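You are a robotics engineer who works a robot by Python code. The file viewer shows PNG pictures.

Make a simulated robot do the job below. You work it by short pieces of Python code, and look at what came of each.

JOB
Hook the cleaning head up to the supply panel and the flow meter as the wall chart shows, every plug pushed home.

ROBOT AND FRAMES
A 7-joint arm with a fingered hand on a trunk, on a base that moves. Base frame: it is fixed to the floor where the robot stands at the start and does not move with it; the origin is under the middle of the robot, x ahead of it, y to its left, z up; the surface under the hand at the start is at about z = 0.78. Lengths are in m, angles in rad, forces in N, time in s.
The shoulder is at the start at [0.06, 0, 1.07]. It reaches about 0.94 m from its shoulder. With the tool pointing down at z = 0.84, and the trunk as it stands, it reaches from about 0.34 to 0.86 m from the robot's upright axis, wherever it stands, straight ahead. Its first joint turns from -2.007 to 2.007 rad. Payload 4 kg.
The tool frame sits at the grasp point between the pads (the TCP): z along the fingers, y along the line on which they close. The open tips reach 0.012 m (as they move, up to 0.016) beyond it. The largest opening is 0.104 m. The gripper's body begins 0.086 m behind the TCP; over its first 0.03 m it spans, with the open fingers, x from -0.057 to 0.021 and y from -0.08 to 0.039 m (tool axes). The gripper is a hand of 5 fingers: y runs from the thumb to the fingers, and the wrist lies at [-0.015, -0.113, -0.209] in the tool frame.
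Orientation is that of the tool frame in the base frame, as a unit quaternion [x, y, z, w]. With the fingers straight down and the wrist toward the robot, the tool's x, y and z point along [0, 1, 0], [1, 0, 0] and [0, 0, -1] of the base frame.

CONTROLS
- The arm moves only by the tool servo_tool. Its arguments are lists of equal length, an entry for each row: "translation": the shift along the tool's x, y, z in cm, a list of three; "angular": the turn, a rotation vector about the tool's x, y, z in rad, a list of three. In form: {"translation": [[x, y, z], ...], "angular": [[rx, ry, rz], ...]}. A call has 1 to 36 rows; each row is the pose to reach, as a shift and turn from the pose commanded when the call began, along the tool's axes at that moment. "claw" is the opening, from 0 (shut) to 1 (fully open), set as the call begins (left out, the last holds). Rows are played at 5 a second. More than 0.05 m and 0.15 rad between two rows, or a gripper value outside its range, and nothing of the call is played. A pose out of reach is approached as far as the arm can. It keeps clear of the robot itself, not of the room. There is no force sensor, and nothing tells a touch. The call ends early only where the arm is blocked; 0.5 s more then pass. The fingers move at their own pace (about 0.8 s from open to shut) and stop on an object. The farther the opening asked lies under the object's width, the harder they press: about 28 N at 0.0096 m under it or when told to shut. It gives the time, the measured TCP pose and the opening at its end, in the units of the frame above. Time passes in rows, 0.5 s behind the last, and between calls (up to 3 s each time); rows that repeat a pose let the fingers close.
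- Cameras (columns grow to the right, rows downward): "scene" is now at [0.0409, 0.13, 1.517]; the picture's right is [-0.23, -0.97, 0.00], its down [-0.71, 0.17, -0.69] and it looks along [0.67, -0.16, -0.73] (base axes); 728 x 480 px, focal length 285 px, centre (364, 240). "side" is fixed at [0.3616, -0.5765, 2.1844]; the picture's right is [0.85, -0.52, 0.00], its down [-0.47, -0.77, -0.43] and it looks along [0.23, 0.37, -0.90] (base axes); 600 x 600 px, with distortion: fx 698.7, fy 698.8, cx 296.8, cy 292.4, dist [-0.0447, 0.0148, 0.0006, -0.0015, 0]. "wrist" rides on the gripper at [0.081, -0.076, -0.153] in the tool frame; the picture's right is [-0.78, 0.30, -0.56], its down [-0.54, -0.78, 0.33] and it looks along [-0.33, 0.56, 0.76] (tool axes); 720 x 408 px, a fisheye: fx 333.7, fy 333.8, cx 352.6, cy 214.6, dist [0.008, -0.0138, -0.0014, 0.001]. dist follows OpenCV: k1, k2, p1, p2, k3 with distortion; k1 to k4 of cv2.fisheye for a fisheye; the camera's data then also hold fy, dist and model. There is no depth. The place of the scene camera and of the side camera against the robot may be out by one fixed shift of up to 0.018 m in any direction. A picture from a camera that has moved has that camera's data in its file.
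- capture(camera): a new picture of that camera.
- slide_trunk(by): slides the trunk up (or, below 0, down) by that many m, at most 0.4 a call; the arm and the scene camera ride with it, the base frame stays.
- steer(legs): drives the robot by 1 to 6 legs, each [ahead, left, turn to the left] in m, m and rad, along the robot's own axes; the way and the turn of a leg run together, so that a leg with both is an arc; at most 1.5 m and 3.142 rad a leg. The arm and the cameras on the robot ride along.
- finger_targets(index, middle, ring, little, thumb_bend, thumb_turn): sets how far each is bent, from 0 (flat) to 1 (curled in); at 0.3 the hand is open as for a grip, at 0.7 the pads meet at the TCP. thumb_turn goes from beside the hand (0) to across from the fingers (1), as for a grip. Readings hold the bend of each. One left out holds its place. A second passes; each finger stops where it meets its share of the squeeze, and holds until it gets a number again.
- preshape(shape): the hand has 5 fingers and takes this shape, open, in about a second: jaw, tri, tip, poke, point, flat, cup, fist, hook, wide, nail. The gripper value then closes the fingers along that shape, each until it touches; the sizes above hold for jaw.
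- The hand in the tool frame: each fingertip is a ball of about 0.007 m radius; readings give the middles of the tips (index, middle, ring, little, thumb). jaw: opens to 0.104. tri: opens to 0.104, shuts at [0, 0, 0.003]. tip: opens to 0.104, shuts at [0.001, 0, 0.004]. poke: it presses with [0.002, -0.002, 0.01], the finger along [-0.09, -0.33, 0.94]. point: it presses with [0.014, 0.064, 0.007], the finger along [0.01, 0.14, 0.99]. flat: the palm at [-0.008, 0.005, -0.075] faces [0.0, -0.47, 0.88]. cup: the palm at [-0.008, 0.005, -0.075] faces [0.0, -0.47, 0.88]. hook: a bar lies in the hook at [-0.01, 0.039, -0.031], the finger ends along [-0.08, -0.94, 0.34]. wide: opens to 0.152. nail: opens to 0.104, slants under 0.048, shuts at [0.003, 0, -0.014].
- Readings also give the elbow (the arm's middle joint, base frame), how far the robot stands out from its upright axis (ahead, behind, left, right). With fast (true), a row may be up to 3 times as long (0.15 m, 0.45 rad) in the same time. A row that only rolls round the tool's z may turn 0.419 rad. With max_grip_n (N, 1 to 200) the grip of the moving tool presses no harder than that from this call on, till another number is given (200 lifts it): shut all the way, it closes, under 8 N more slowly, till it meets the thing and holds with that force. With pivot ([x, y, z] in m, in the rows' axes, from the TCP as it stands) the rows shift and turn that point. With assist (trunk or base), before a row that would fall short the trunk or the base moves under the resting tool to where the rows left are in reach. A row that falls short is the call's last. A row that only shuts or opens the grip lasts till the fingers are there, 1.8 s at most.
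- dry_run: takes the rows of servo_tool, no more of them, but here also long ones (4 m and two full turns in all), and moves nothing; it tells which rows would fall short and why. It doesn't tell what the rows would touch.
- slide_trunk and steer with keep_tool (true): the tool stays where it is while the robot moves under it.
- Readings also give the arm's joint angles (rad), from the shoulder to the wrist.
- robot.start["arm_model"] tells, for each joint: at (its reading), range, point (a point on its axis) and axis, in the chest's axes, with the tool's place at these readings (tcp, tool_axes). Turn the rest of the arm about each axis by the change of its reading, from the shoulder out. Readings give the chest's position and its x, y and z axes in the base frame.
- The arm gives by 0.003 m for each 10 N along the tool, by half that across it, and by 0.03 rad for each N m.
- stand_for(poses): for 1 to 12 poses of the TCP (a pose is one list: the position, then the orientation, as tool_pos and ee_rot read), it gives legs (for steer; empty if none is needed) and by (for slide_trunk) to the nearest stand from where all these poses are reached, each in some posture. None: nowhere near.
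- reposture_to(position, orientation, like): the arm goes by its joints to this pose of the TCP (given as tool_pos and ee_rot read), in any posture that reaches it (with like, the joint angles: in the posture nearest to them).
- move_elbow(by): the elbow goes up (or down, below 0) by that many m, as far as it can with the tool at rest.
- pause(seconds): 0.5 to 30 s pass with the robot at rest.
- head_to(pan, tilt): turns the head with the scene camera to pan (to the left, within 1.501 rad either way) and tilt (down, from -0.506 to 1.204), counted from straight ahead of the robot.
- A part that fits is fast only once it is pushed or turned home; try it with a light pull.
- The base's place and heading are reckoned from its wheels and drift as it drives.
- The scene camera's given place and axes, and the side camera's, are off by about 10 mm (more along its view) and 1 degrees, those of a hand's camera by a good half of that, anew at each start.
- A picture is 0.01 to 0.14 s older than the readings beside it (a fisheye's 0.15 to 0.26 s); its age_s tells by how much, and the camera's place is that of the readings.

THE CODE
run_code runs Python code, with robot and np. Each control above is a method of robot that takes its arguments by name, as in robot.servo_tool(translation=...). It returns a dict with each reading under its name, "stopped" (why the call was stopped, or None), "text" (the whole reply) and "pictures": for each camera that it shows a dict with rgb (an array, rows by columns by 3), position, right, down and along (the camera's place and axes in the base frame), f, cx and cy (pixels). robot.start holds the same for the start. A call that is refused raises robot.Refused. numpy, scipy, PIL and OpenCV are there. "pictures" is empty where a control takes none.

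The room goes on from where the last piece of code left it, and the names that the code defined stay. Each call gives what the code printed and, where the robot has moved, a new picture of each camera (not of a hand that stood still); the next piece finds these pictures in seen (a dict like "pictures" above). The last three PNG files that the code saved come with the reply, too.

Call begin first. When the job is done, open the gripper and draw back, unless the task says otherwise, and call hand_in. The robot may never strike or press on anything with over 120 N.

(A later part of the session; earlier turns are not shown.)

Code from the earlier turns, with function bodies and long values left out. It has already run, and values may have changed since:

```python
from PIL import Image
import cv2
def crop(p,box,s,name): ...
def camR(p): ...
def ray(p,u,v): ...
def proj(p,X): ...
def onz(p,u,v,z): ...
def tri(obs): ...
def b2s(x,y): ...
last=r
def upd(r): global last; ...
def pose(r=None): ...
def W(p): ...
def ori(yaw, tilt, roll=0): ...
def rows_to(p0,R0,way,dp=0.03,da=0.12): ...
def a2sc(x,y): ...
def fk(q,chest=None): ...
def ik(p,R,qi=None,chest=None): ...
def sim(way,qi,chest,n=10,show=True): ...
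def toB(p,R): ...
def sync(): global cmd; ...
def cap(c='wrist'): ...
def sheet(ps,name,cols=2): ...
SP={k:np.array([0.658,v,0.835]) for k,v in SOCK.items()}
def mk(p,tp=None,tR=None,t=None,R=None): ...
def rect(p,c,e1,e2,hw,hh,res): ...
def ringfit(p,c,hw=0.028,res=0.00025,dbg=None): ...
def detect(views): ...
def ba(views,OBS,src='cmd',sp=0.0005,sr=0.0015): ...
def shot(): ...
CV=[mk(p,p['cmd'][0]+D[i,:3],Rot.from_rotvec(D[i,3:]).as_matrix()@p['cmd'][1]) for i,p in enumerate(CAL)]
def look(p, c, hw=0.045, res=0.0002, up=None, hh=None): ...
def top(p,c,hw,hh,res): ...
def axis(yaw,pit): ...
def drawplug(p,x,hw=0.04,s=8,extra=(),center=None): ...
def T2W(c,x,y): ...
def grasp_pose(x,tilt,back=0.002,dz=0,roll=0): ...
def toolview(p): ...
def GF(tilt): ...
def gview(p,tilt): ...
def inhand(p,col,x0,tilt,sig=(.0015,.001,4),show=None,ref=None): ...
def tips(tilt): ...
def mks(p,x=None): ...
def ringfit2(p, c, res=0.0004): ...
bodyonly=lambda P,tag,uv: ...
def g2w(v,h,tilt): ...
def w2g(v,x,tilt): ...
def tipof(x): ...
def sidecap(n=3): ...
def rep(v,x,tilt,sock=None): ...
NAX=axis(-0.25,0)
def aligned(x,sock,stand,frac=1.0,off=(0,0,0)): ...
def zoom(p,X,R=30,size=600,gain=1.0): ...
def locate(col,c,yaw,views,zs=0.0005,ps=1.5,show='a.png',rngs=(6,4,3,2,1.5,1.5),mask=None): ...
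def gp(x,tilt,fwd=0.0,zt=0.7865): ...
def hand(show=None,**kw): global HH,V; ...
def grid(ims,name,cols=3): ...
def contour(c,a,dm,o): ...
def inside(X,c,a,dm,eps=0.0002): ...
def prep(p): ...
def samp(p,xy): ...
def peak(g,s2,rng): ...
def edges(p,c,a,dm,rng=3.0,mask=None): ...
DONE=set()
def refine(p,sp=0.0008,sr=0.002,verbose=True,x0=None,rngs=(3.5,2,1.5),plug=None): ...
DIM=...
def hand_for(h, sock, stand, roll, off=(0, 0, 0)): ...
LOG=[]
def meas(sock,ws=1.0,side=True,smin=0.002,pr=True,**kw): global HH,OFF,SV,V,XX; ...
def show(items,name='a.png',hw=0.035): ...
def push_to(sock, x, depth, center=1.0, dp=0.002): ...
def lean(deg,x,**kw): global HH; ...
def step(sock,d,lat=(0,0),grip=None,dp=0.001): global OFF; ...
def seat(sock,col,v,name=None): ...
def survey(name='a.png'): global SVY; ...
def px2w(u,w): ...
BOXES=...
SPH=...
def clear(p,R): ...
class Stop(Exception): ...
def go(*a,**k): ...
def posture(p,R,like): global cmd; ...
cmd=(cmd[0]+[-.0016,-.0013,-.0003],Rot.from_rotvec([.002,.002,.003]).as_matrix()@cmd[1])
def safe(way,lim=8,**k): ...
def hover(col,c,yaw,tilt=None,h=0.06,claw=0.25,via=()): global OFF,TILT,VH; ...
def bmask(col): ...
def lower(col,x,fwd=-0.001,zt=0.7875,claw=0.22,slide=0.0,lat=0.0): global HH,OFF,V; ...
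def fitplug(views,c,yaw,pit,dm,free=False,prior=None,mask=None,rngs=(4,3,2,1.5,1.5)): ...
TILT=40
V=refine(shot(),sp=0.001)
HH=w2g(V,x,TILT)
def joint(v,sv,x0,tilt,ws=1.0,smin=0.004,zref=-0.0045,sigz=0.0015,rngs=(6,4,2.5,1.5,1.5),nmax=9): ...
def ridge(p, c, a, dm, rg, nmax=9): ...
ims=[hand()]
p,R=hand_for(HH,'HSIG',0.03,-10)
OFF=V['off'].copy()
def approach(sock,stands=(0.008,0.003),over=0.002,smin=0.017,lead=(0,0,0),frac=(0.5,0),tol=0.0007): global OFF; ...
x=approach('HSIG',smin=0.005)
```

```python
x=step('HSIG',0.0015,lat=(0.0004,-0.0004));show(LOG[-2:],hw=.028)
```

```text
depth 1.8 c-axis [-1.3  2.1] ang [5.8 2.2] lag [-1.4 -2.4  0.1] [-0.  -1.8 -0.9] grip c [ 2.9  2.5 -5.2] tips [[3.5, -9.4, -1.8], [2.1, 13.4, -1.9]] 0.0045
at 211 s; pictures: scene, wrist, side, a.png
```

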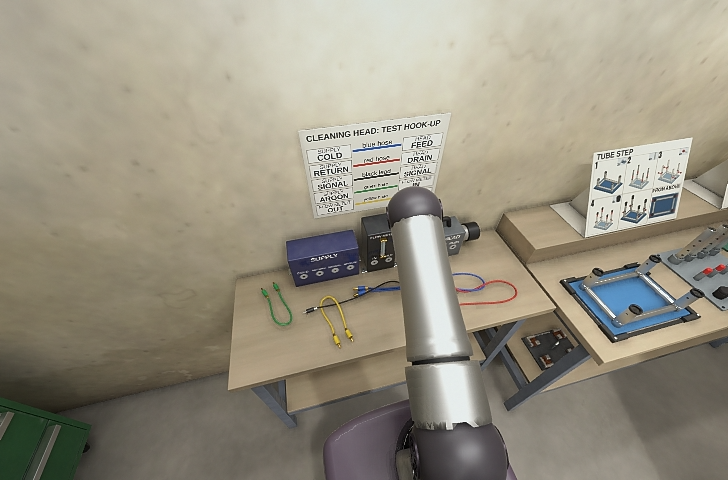

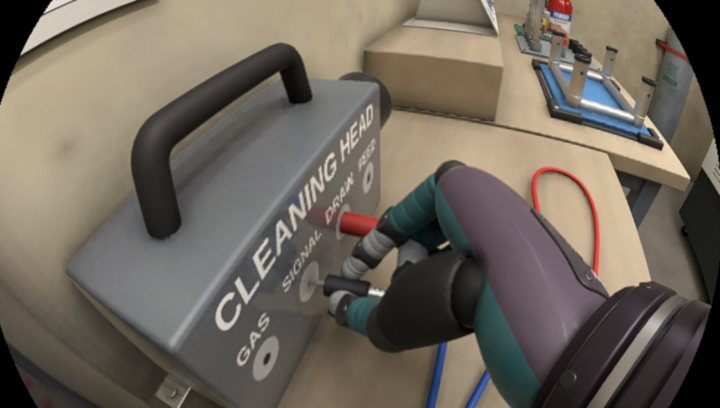

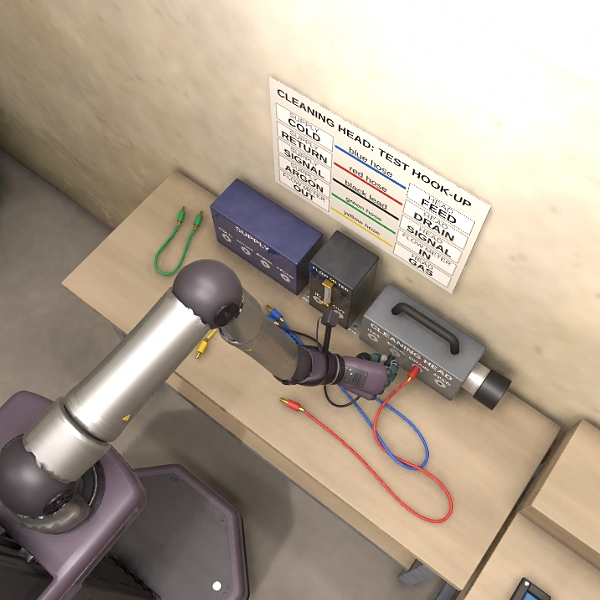

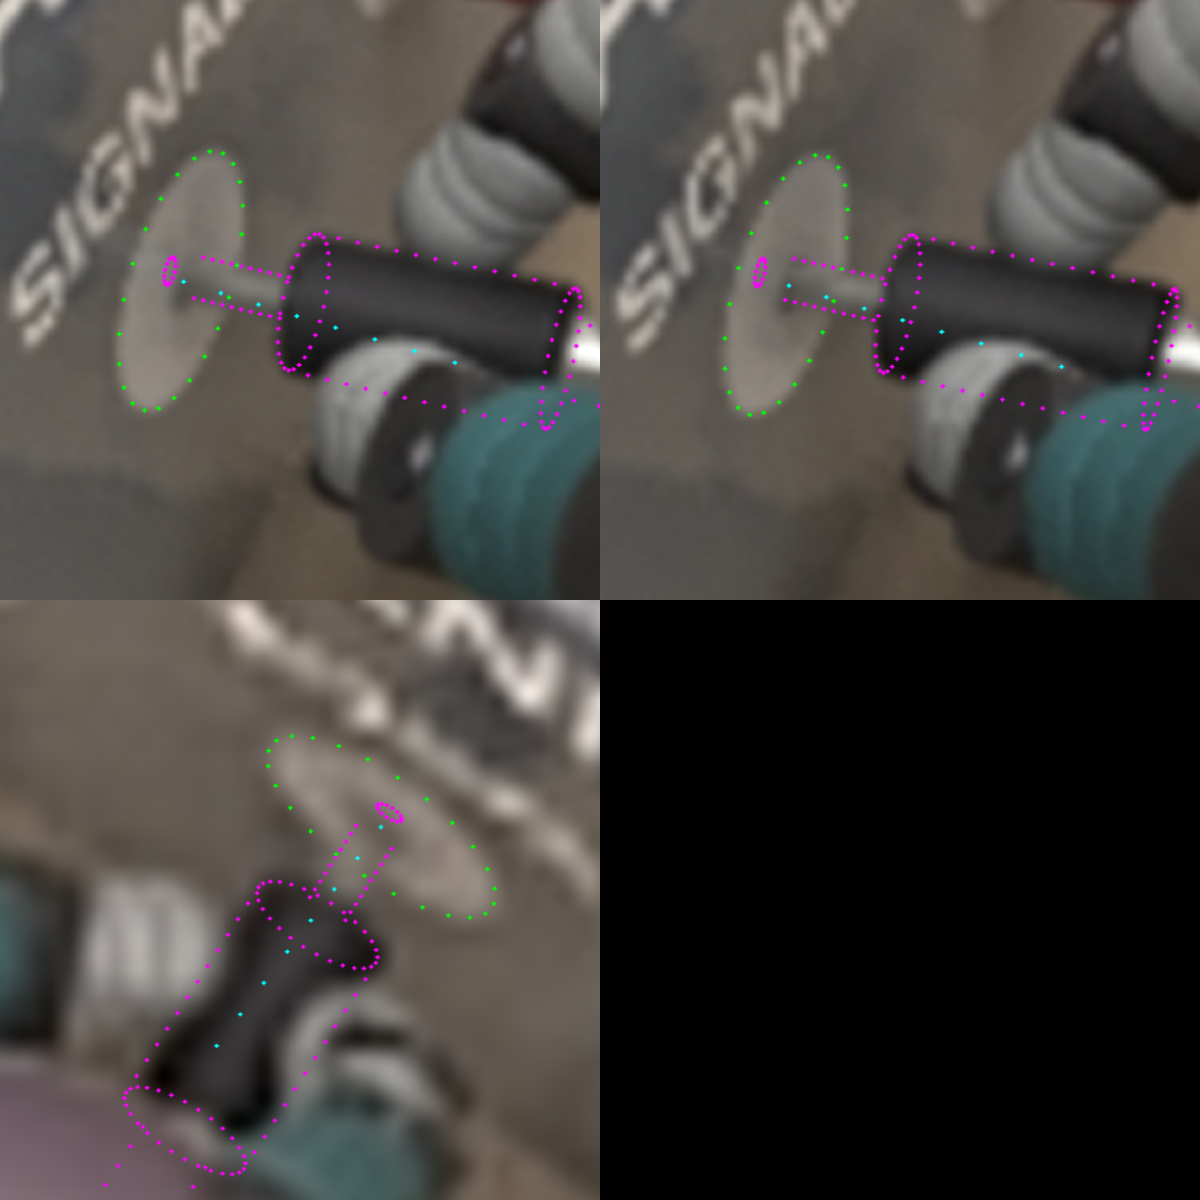

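```python
def step(sock,d,lat=(0,0),grip=None,dp=0.001,side=True,smin=0.005):
    global OFF
    kw={} if grip is None else dict(claw=0.0,max_grip_n=grip)
    go((cmd[0]+NAX*d+[0,lat[0],lat[1]],None),dp=dp,hold=1,quiet=True,**kw)
    OFF=V['off'].copy();OFF[0]=(pose()[0]-cmd[0])[0]
    x=meas(sock,side=side,smin=smin,nmax=SP[sock][0]-0.0015,sp=0.002,pr=False)
    f=np.array(last['fingertips'])[[0,4]]@GF(TILT).T*1000
    print('depth %.1f'%((tipof(x)-SP[sock])[0]*1000),'tip',((tipof(x)-SP[sock])[1:]*1000).round(1),'c-axis',((x[:3]-SP[sock])[1:]*1000).round(1),'ang',x[3:5].round(1),'lag',(V['off'][:3]*1000).round(1),'grip c',(HH[:3]*1000).round(1),'tips',f.round(1).tolist())
    return x
x=step('HSIG',0.0,lat=(0.0016,-0.001))
x=step('HSIG',0.0015)
show(LOG[-2:],hw=.028)
```

```text
depth 2.6 tip [0.4 1. ] c-axis [-0.9  0.8] ang [2.8 0.4] lag [-1.  -3.2  0.6] grip c [ 3.   2.2 -6. ] tips [[3.5, -9.4, -1.8], [2.6, 13.5, -2.3]]
depth 3.4 tip [ 0.1 -0.3] c-axis [0.4 0.1] ang [-0.7 -1. ] lag [-1.7 -2.  -0.4] grip c [ 3.   2.2 -5.8] tips [[3.5, -9.4, -1.8], [2.4, 12.1, -1.3]]
at 213 s; pictures: scene, wrist, side, a.png
```

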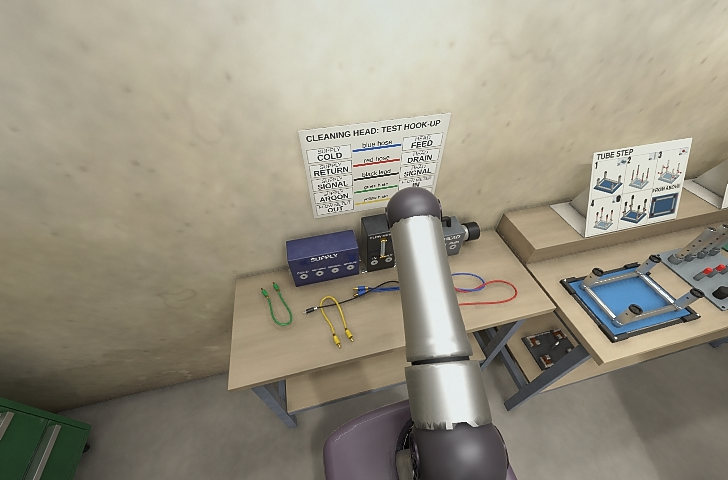

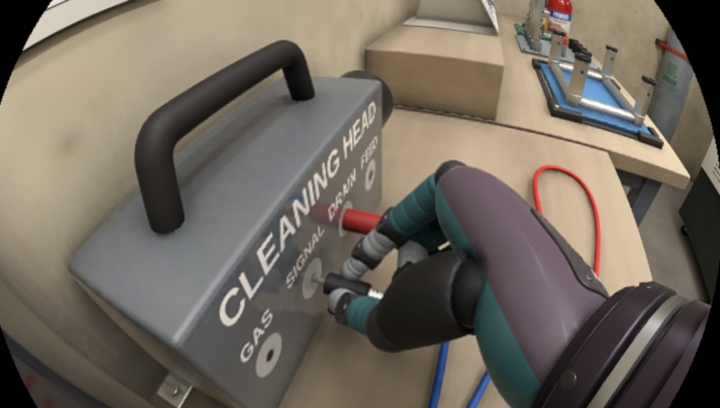

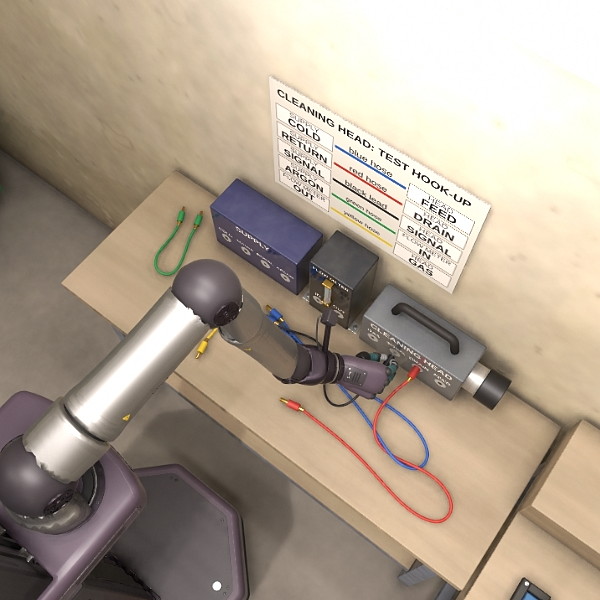

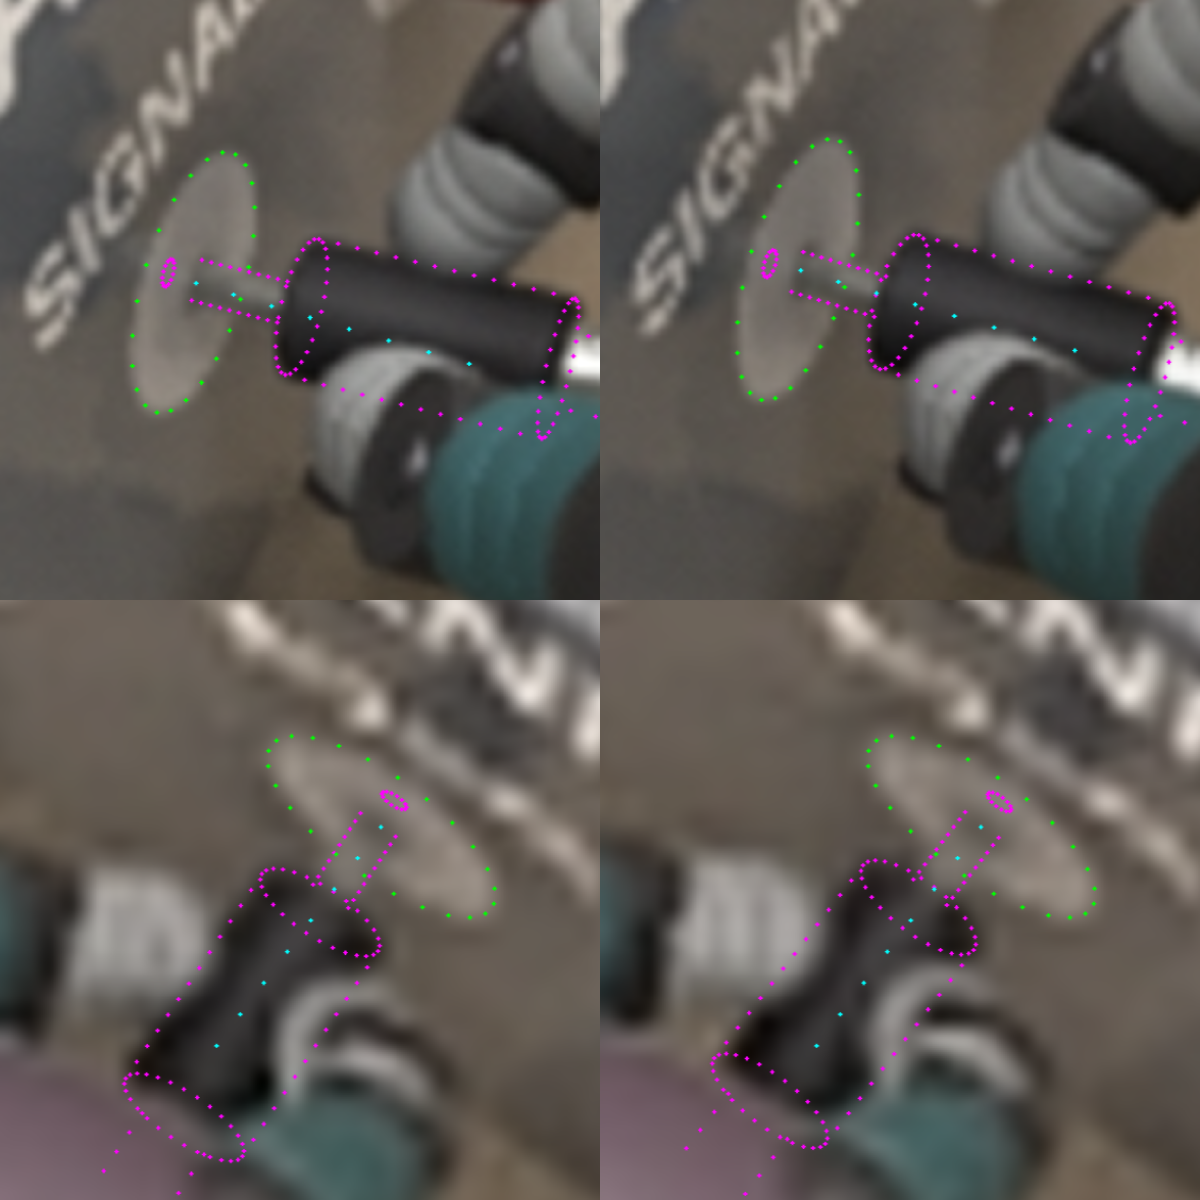

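```python
def home(sock,x,grip=20,maxlag=0.012,n=14,smin=0.005):
    for i in range(n):
        d=(tipof(x)-SP[sock])[0];lag=-V['off'][0]
        if d>x[7]-0.0018: print('HOME');break
        if lag>maxlag: print('lag limit');break
        lat=-np.clip((x[:3]-SP[sock])[1:]*0.5,-.0006,.0006) if d<0.007 else (0,0)
        x=step(sock,0.002,lat=lat,grip=grip if d>0.003 else None,smin=smin,side=d<0.007)
    return x
x=home('HSIG',x);show(LOG[-3:],hw=.028)
```

```text
depth 4.1 tip [0.3 1. ] c-axis [-0.5 -0.6] ang [1.7 3.5] lag [-2.7 -1.8 -0.5] grip c [ 2.7  1.5 -6.5] tips [[3.5, -9.4, -1.8], [2.8, 11.1, -2.5]]
depth 6.0 tip [-0.6 -0.9] c-axis [0.1 0.7] ang [-1.6 -3.4] lag [-2.6 -2.  -0.2] grip c [ 2.5  1.9 -5.7] tips [[3.5, -9.4, -1.8], [2.8, 11.1, -2.5]]
depth 7.5 tip [-0.  -0.4] c-axis [-0.3 -0.4] ang [0.6 0.1] lag [-3.3 -1.8 -0.1] grip c [ 2.7  1.6 -6.6] tips [[3.5, -9.4, -1.8], [2.8, 11.1, -2.5]]
depth 7.5 tip [1.4 2.3] c-axis [0.4 1.4] ang [2.3 2. ] lag [-4.4 -2.   0.2] grip c [ 1.8  2.2 -4.9] tips [[3.5, -9.4, -1.8], [2.8, 11.1, -2.5]]
depth 7.8 tip [2.2 3.1] c-axis [0.1 1.3] ang [4.6 3.8] lag [-5.4 -2.3  0.3] grip c [ 1.3  2.3 -5.1] tips [[3.5, -9.4, -1.8], [1.9, 11.0, -2.2]]
depth 8.4 tip [1.  1.2] c-axis [-0.   1.2] ang [ 2.3 -0.1] lag [-6.8 -2.1  0.6] grip c [ 1.2  2.  -5.5] tips [[3.5, -9.4, -1.8], [1.9, 11.0, -2.2]]
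depth 8.6 tip [2.8 3. ] c-axis [-0.1  1. ] ang [6.4 4.5] lag [-7.9 -1.9  0.7] grip c [ 0.7  1.8 -5.9] tips [[3.3, -8.5, -1.8], [1.9, 11.0, -2.2]]
depth 13.1 tip [2.1 3.1] c-axis [0.8 2. ] ang [2.7 2.4] lag [-6.1 -2.   0.7] grip c [ 1.2  2.7 -4.7] tips [[3.3, -8.5, -1.8], [3.0, 10.7, -1.9]]
HOME
at 219 s; pictures: scene, wrist, side, a.png
```

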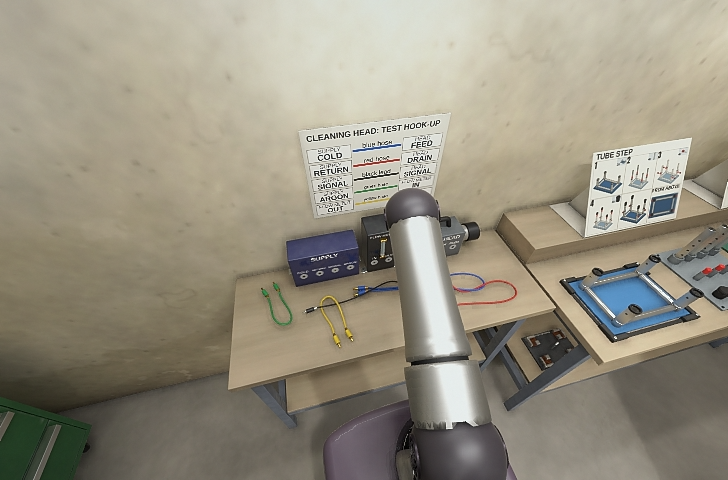

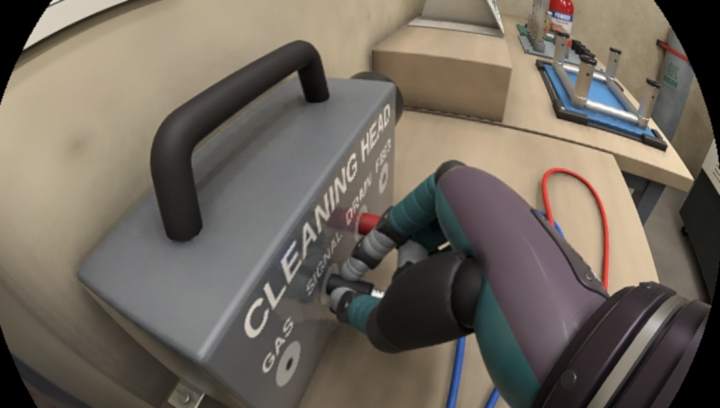

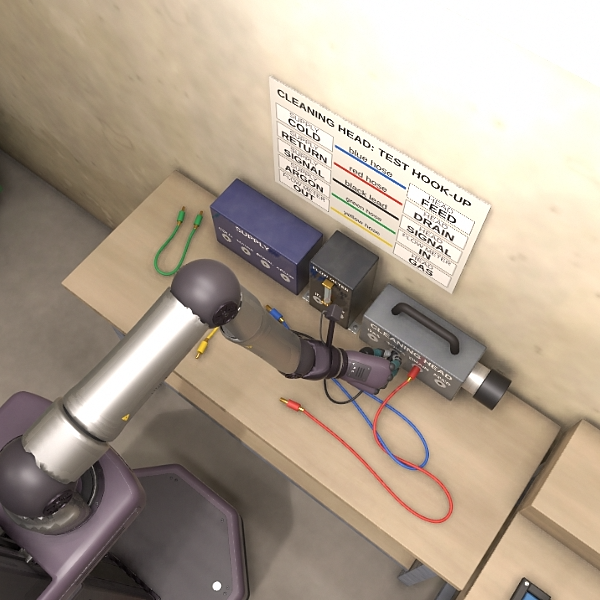

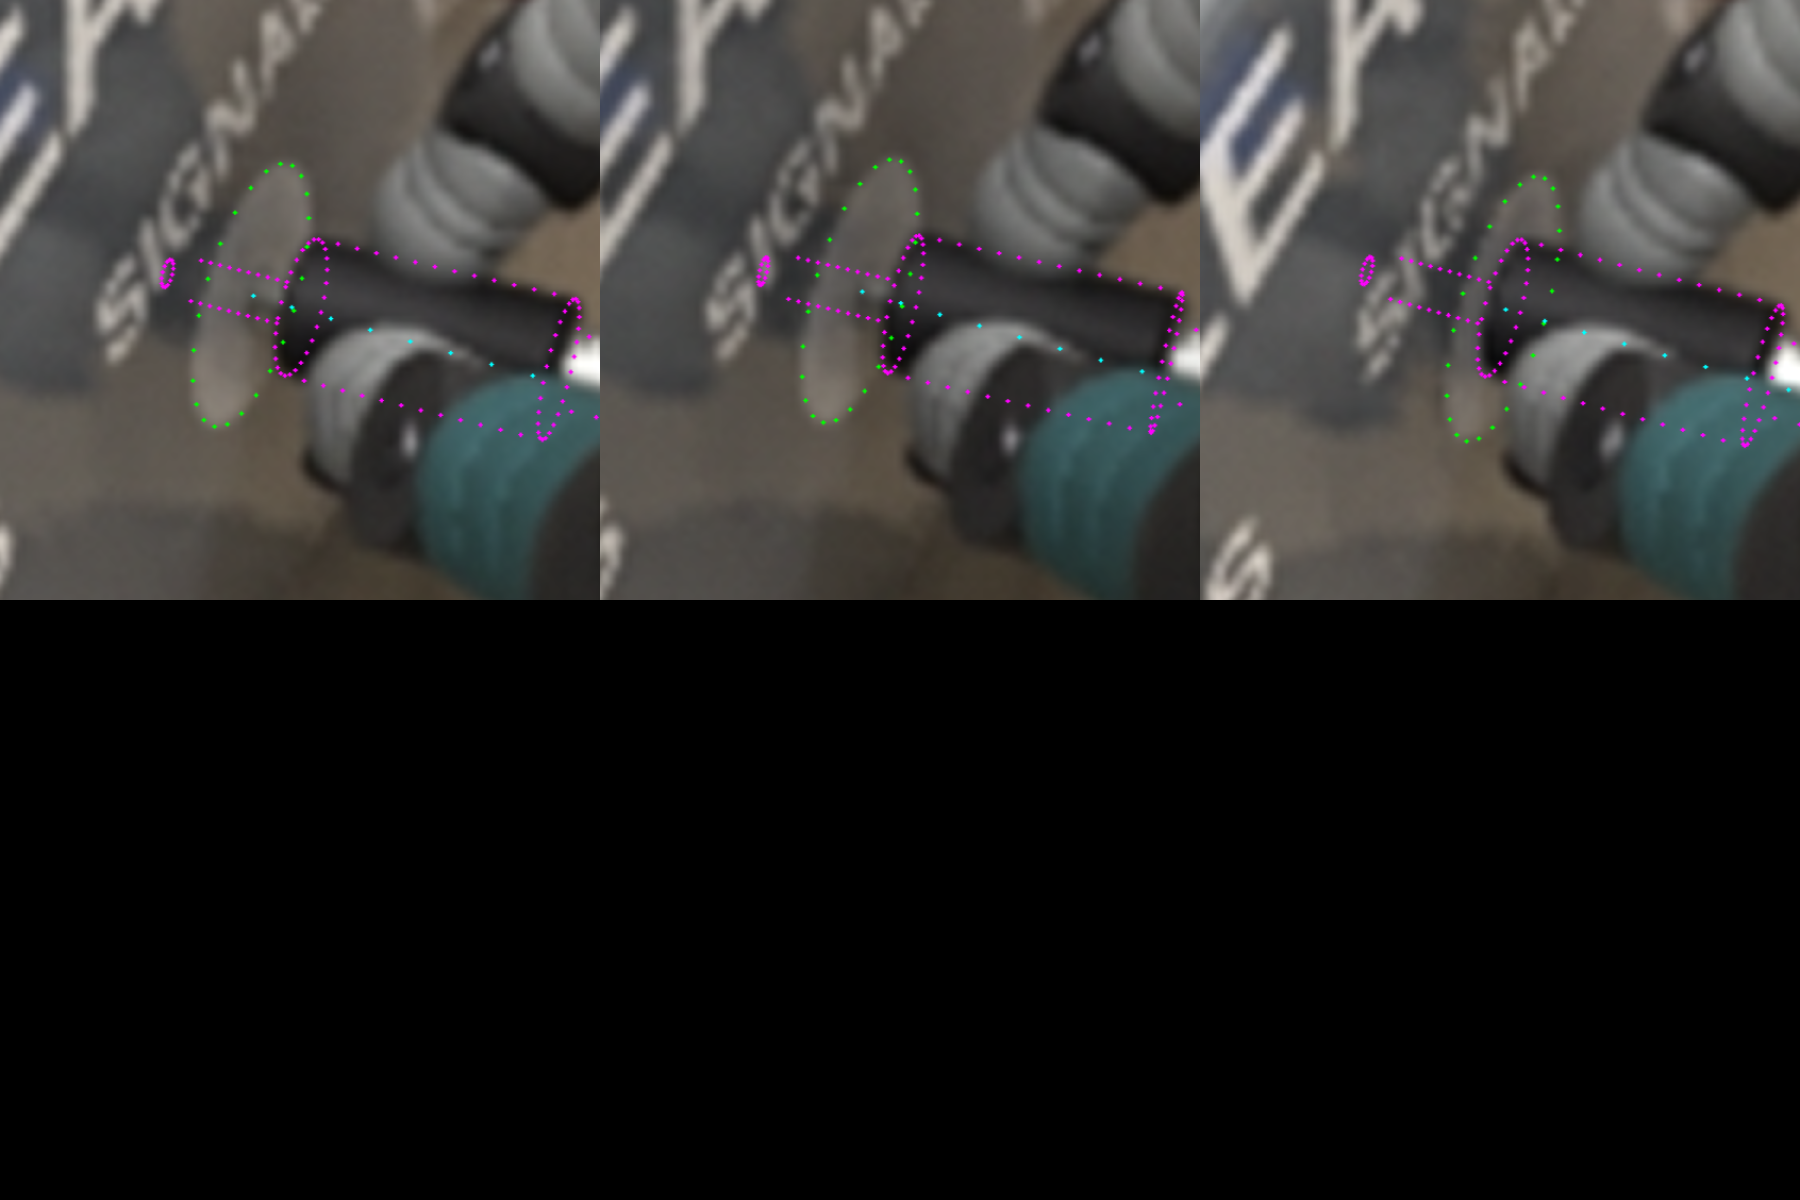

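```python
def release(sock,col,claw=0.24):
    global OFF
    lag=-V['off'][0]
    x=step(sock,-(lag+0.002),grip=15,dp=0.002,side=False)
    go((cmd[0]+NAX*0.002,None),claw=claw,hold=3,quiet=True)
    d=cmd[1]@[0,-.25,-1];d/=np.linalg.norm(d)
    go((cmd[0]+d*0.035,None),dp=0.01,hold=1,quiet=True)
    OFF=V['off'].copy();OFF[0]=0;DONE.add(sock)
    v=refine(shot(),sp=.0015);im=seat(sock,col,v)
    Image.fromarray(np.hstack([im,zoom(sidecap(),SP[sock],22)])).save('b.png')
release('HSIG','black')
safe([(cmd[0]+[-.05,0,.04],cmd[1]),((.50,-.58,.95),ori(30,40))],dp=0.03)
safe([((.50,-.62,.96),ori(65,40))],dp=0.03)
survey()
```

```text
depth 13.1 tip [2.6 4.1] c-axis [1. 2.] ang [3.6 4.5] lag [ 0.4 -2.   0.4] grip c [ 2.9  2.6 -4.5] tips [[3.7, -8.4, -1.8], [3.2, 12.2, -1.1]]
refine ['GAS', 'HSIG', 'DRAIN', 'FEED'] [-0.2 -1.7  0.6  6.4  3.3  0.6] med 0.12
HSIG gap body-ring mm 0.2 [-0.1 -0.1] 0.17 30
at [ 0.5005 -0.582   0.9492] err mm [ 0.5 -2.  -0.8] deg [-0.14  0.17 -0.05] gap 0.0262 q [0.808, 0.834, -0.04, 1.922, -0.763, -0.613, 1.311]
at [ 0.501  -0.6215  0.9601] err mm [ 1.  -1.5  0.1] deg [-0.03  0.07 -0.  ] gap 0.0262 q [0.963, 1.004, -0.061, 1.435, -1.813, -0.944, 1.84]
at 229 s; pictures: scene, wrist, side, b.png, a.png
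```

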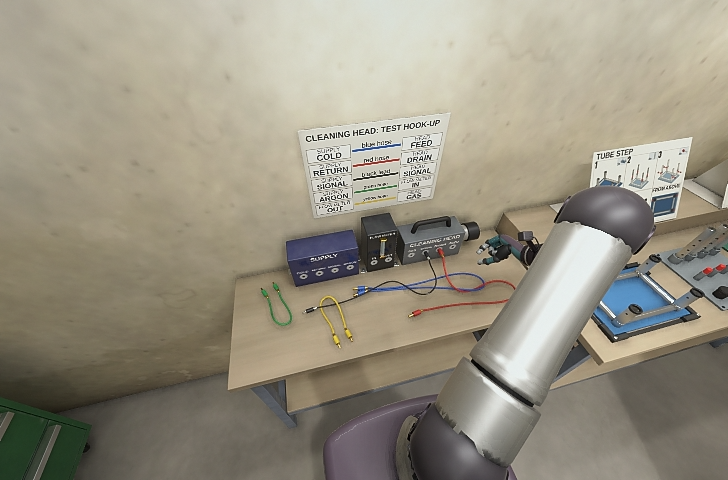

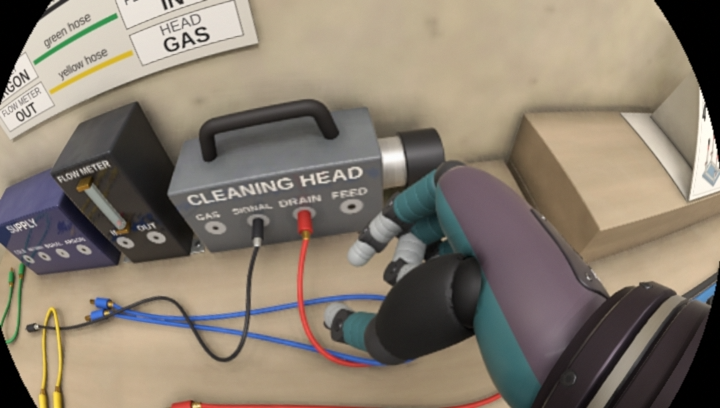

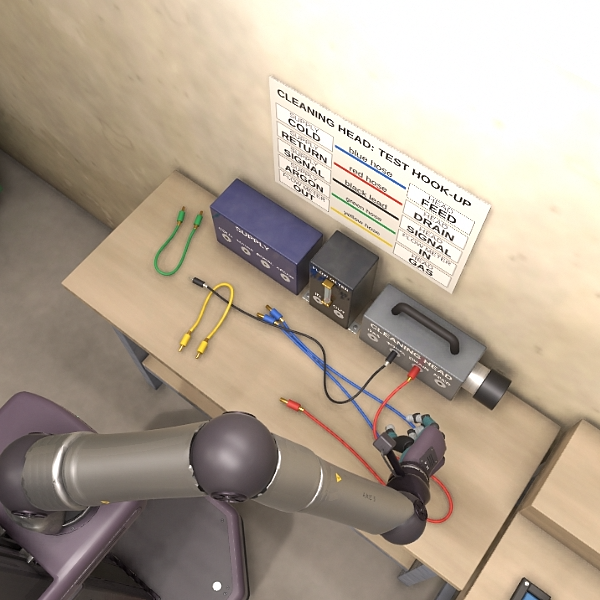

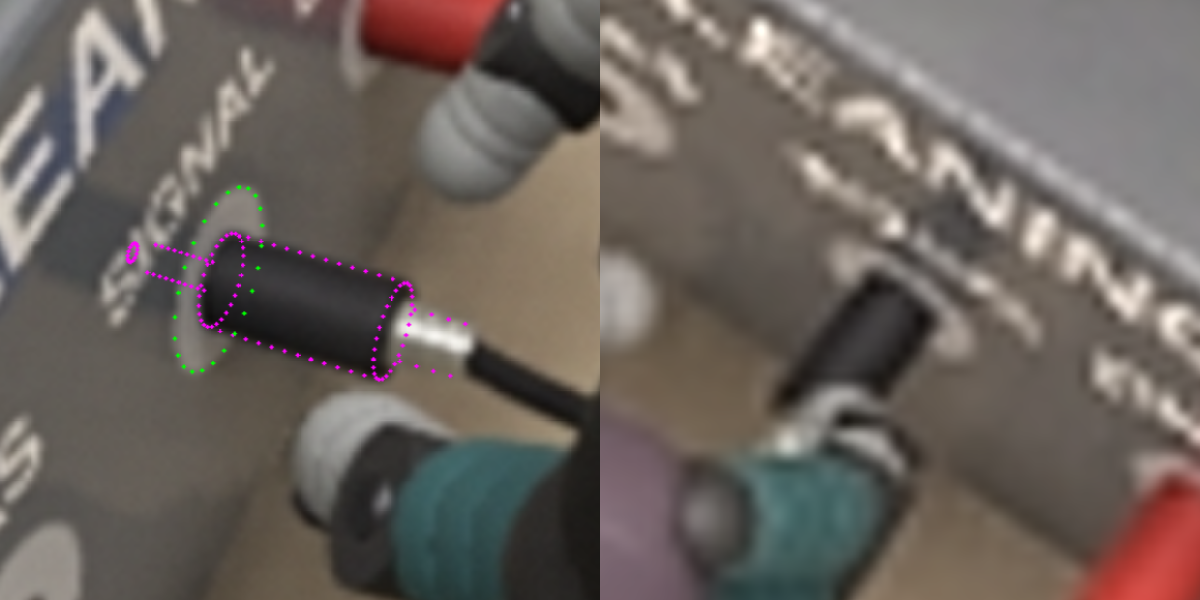

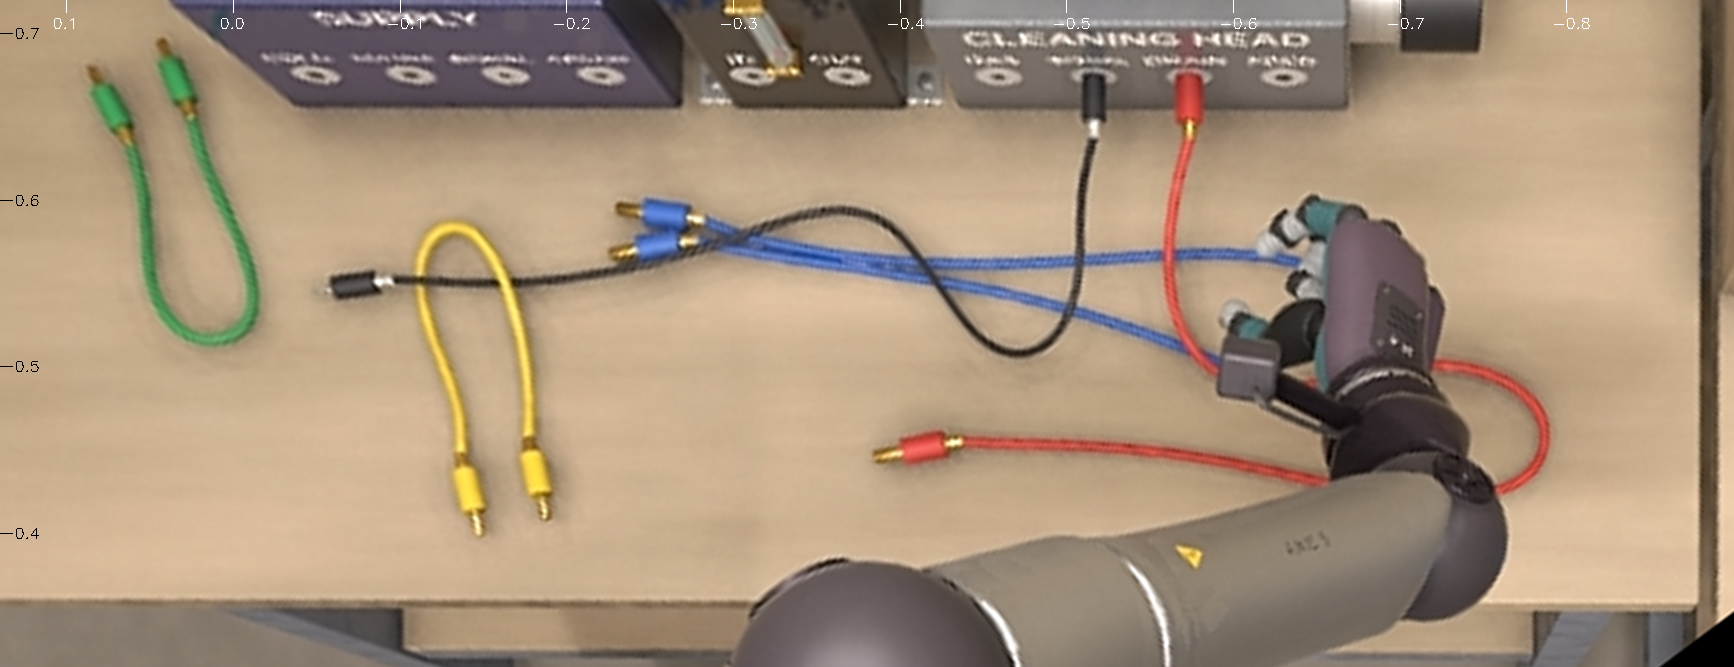

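```python
ims=[]
for i in (6,7,13,2,15,12):
    q=CV[i];c=np.array([.645,-.352,.862]);im=zoom(q,c,40,600);u0=proj(q,c)[0]
    B=BOXES[4];cs=np.array([[a,b,z] for a in (B[0][0],B[1][0]) for b in (B[0][1],B[1][1]) for z in (B[0][2],)])
    for u in proj(q,cs):
        w=(u-u0+40)*7.5;cv2.circle(im,(int(w[0]),int(w[1])),3,(0,255,0),-1)
    ims.append(im)
grid(ims,'a.png')
```

```text
at 229 s; pictures: a.png
```

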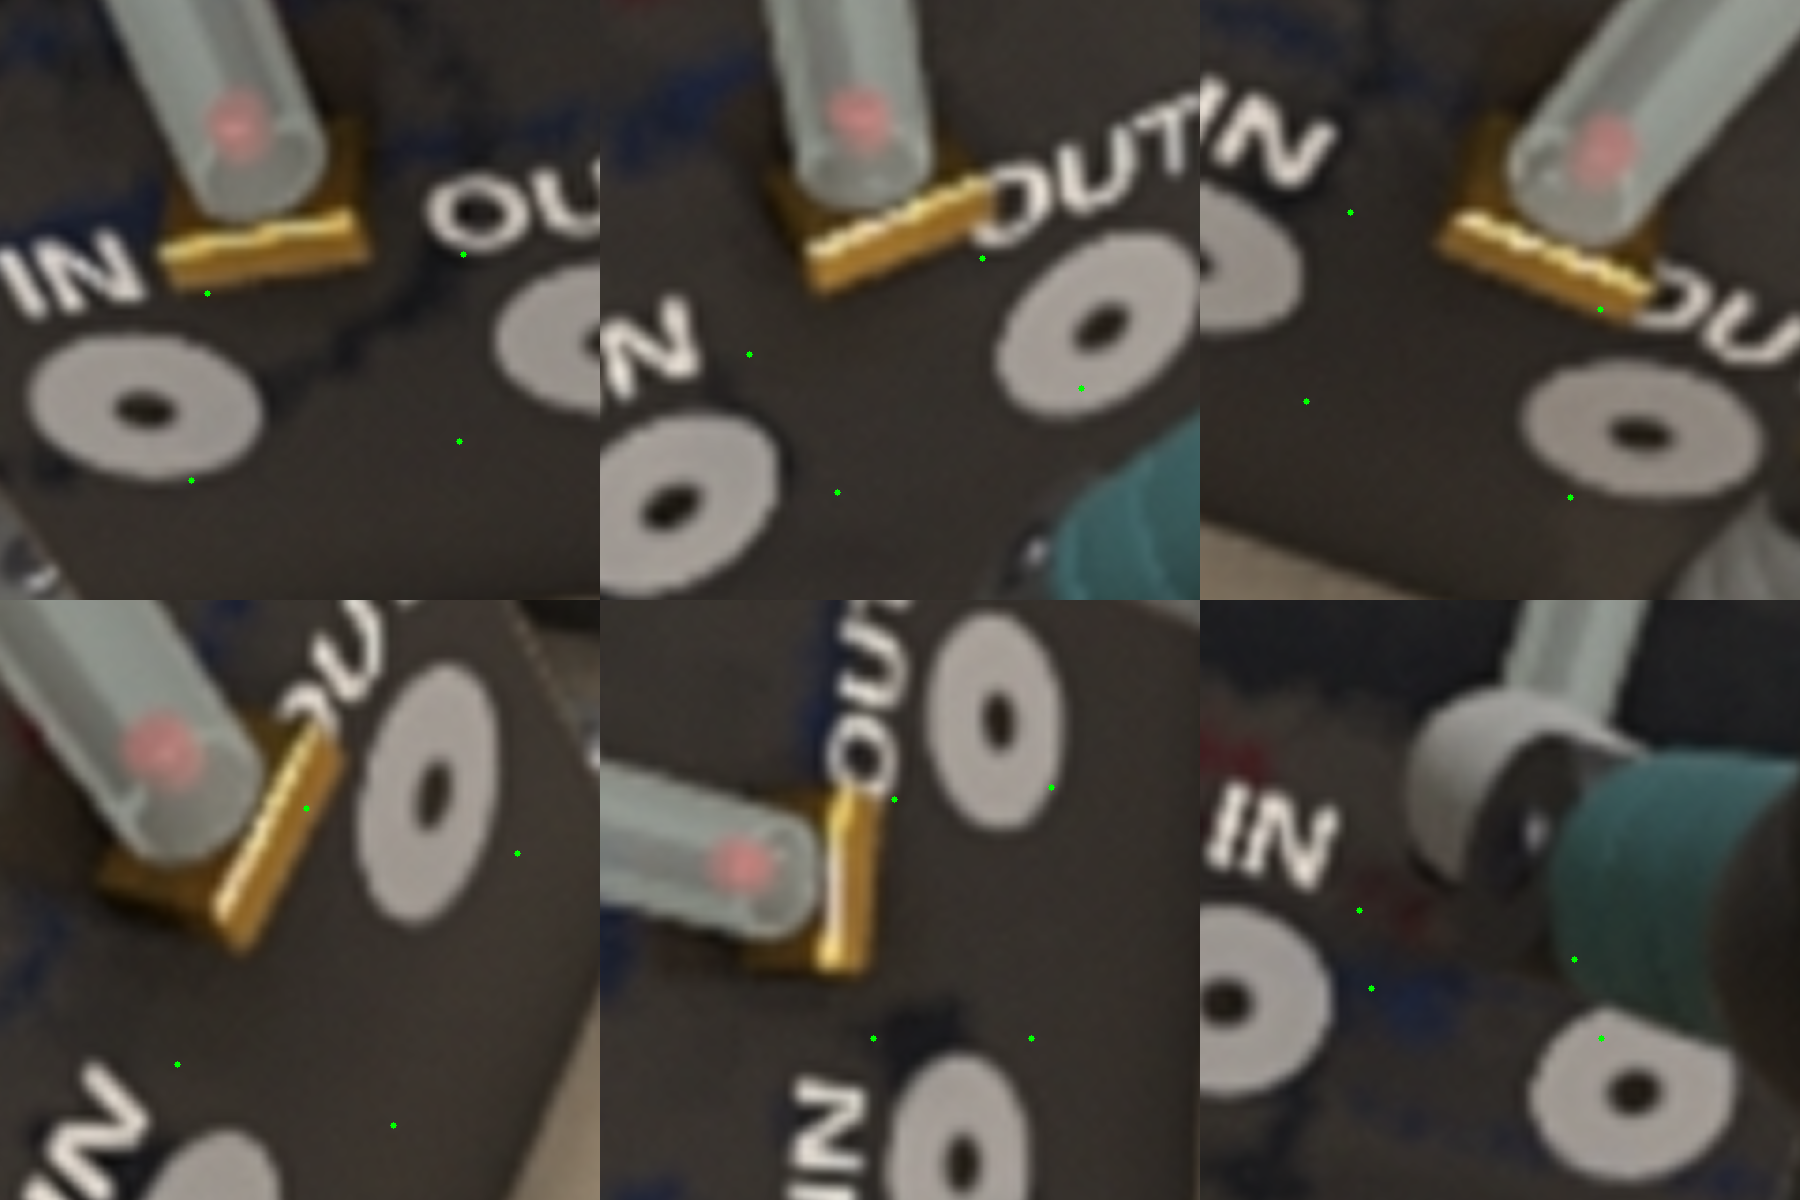

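```python
def z2p(i,x,y):
    u0=proj(CV[i],np.array([.645,-.352,.862]))[0];return (CV[i],u0[0]-40+(x%600)/7.5,u0[1]-40+(y%600)/7.5)
print(tri([z2p(6,172,292),z2p(7,820,297),z2p(13,1435,245),z2p(2,243,955),z2p(15,868,975)]))
print(tri([z2p(6,372,262),z2p(7,1000,222),z2p(13,1632,322),z2p(2,347,765),z2p(15,884,797)]))
BOXES[4]=((.636,-.363,.874),(.656,-.341,.958))
for k in ('OUT','IN'):
    for t,ro in ((30,-10),(38,-10),(38,0)):
        print(k,t,ro,clear(SP[k]-NAX*.0145+[0,0,.004],ori(0,t,ro)))
cmd=(cmd[0]+[0,-.0015,0],cmd[1])
q=np.array(last['joint angles'])
for p,y,t in [((.48,-.4,.95),90,40),((.45,-.25,.93),140,40),((.46,-.183,.85),190,40),((.438,-.183,.79),190,40),((.50,-.15,1.0),180,40),((.52,-.12,1.12),170,40),((.5,-.2,1.12),90,40),((.5,-.25,1.12),30,40)]:
    q,e=ik(np.array(p),ori(y,t),q);print(p,y,q.round(2),round(e,3),clear(np.array(p),ori(y,t)).min())
```

```text
(array([ 0.6412, -0.3421,  0.8708]), array([0.0002, 0.0004, 0.0003, 0.0004, 0.0003]))
(array([ 0.6414, -0.362 ,  0.8704]), array([0.0001, 0.0006, 0.0006, 0.0006, 0.0004]))
OUT 30 -10 [29.  4. 24. 29. 21. 91. 18. 12.]
OUT 38 -10 [ 42.  10.  35.  34.  31. 108.  21.  14.]
OUT 38 0 [ 44.   8.  33.  36.  33. 105.  21.  11.]
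IN 30 -10 [62. 23. 41.  9. 28. 92. -0. 12.]
IN 38 -10 [ 70.  29.  53.  16.  36. 108.   4.  14.]
IN 38 0 [ 64.  29.  53.  16.  33. 115.   7.  14.]
(0.48, -0.4, 0.95) 90 [ 0.75  0.86  0.01  1.83 -1.8  -0.93  1.51] 0.0 129.0
(0.45, -0.25, 0.93) 140 [ 0.37  0.97  0.01  1.66 -2.22 -1.16  1.47] 0.0 102.0
(0.46, -0.183, 0.85) 190 [ 0.    1.34 -0.    1.11 -2.62 -1.49  1.36] 0.0 -5.0
(0.438, -0.183, 0.79) 190 [ 0.    1.45  0.    1.1  -2.61 -1.4   1.31] 0.0 1.0
(0.5, -0.15, 1.0) 180 [-0.01  1.06  0.    1.15 -2.5  -1.61  1.61] 0.0 51.0
(0.52, -0.12, 1.12) 170 [-0.02  0.86  0.    1.14 -2.38 -1.67  1.86] 0.0 53.0
(0.5, -0.2, 1.12) 90 [ 0.21  0.28 -0.03  2.11 -1.7  -0.71  1.98] 0.0 206.0
(0.5, -0.25, 1.12) 30 [ 1.08  0.38  1.38  2.34 -1.89  0.75  3.  ] 0.0 217.0
at 229 s; pictures: none, as the robot has not moved
```

```python
BOXES[4]=((.640,-.363,.870),(.656,-.341,.955));SPH[5]=((-.015,-.113,-.209),.048)
x=hover('yellow',px2w(537,470),190,tilt=35,h=0.05,via=[((.47,-.42,.96),ori(90,38)),((.43,-.26,.94),ori(145,35))])
```

```text
clear [140.  82. 104.  93.  85.  10.  71.  62.] [155.  32.  67.  43.  45.  23.  21.  12.]
at [ 0.4639 -0.1752  0.841 ] err mm [-0.7  1.8  1.6] deg [-0.19  0.3   0.01] gap 0.0262 q [-0.047, 1.314, -0.072, 1.164, -2.531, -1.422, 1.264]
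refine [] [0. 0. 0. 0. 0. 0.] med 0
plug [  0.4352  -0.1825   0.7863 193.6332   1.064 ] res 0.2 119
at 236 s; pictures: scene, wrist, side, a.png
```

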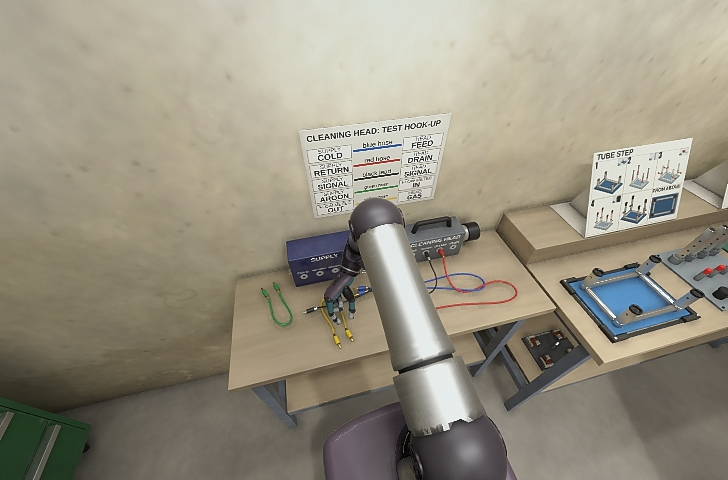

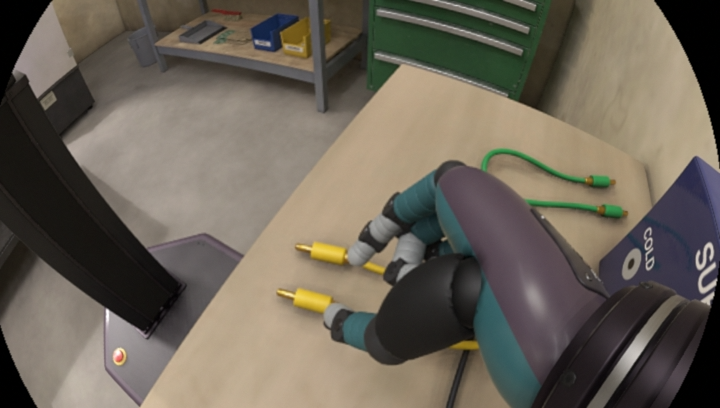

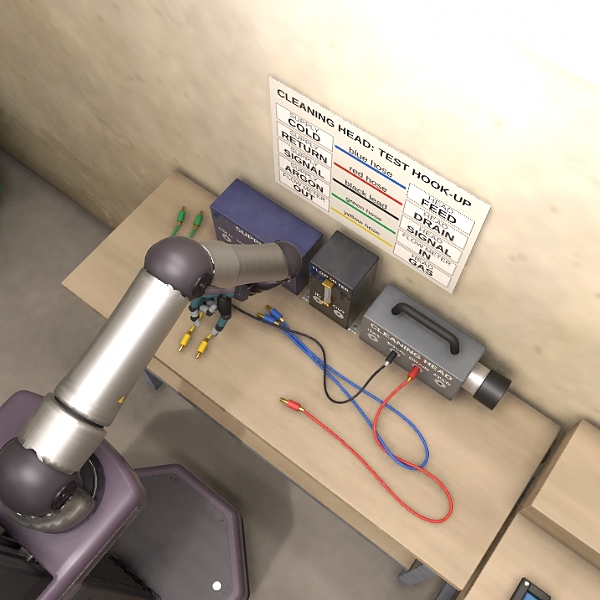

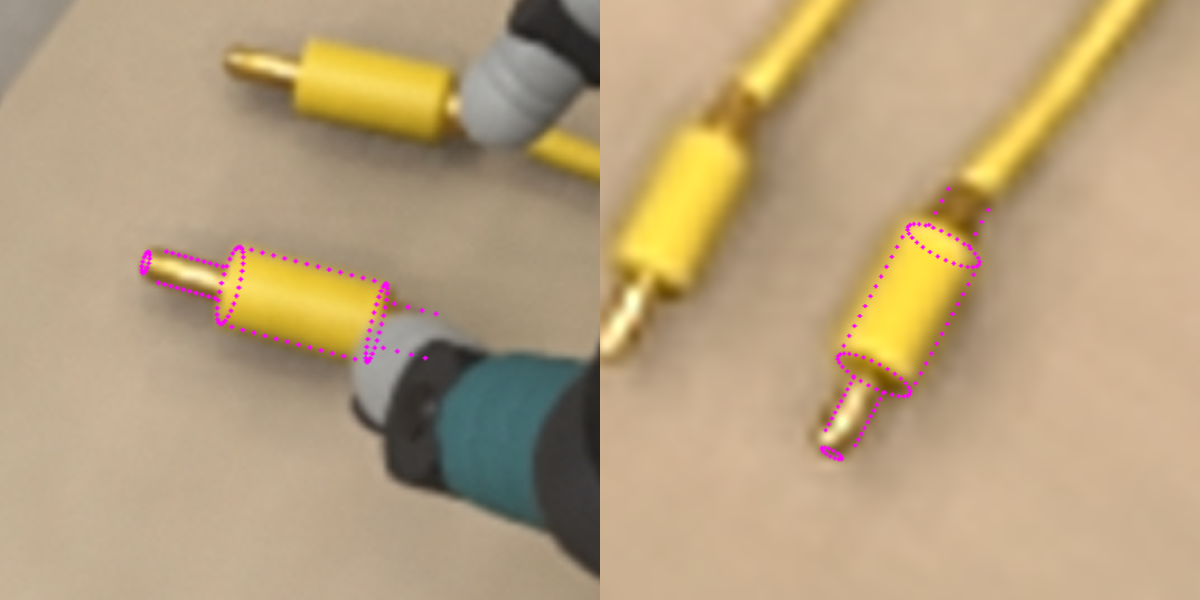

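```python
def lower(col,x,fwd=-0.001,zt=0.7880,claw=0.22,slide=0.0,lat=0.0,useside=True):
    global HH,OFF,V
    p,R=gp(x,TILT,fwd,zt);a=axis(x[3],0);sd_=np.array([-a[1],a[0],0])
    safe((p-OFF[:3]+[0,0,.012]-a*.002,R),lim=3,claw=claw,dp=0.02,hold=1,quiet=True)
    if not useside: OFF[:3]=.5*OFF[:3]+.5*(pose()[0]-cmd[0])
    va=refine(shot(),sp=0.001);OFF=va['off'].copy();tips(TILT)
    x=locate(col,x,x[3],[va,SVY] if useside else [va],zs=.001 if useside else .0002,ps=2,rngs=(4,3,2,1.5,1.5),mask=bmask(col))
    p,R=gp(x,TILT,fwd,zt);p=p-OFF[:3];a=axis(x[3],0)
    way=[(p+a*slide+sd_*lat+[0,0,.012],R),(p+a*slide+sd_*lat+[0,0,.002],R)] if (slide or lat) else [(p+[0,0,.008],R)]
    go(way+[(p,R)],dp=0.004,hold=1)
    if not useside: OFF[2]=.5*OFF[2]+.5*(pose()[0]-cmd[0])[2]
    V=refine(shot(),sp=0.001);tips(TILT)
    x2=locate(col,x,x[3],[V],zs=.0003,ps=1,rngs=(5,3,2,1.5),mask=bmask(col))
    HH=w2g(V,x2,TILT);print('in grip frame',(HH[:3]*1000).round(1),HH[3:5].round(1),'tcp',V['ep'])
    return x2
OFF[:3]=[-.0005,.0012,.001]
x=lower('yellow',x,useside=False)
```

```text
refine ['COLD'] [-0.9  1.  -0.4 -0.5  0.6  1. ] med 0.1
tips [[2.0, -17.3, -3.0], [1.8, 19.8, -2.7]] gap 0.0231 [0.6, 0.93, 0.95, 0.96, 0.61, 1.0]
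plug [  0.4345  -0.1819   0.7869 192.7725   0.3022] res 0.19 65
at [ 0.4386 -0.1814  0.7922] err mm [0.3 0.3 1. ] deg [-0.16  0.28 -0.27] gap 0.0231 q [-0.091, 1.401, -0.14, 1.178, -2.477, -1.379, 1.155]
refine ['COLD'] [-0.2  0.4  0.  -0.5  1.   0. ] med 0.11
tips [[2.0, -17.3, -3.0], [1.7, 19.5, -3.3]] gap 0.0232 [0.6, 0.93, 0.95, 0.96, 0.61, 1.0]
plug [  0.4348  -0.1823   0.787  193.2616  -0.0659] res 0.17 65
in grip frame [ 3.3  0.2 -4.3] [ 0.5 -0.1] tcp [ 0.438  -0.1814  0.7913]
at 239 s; pictures: scene, wrist, side, a.png
```

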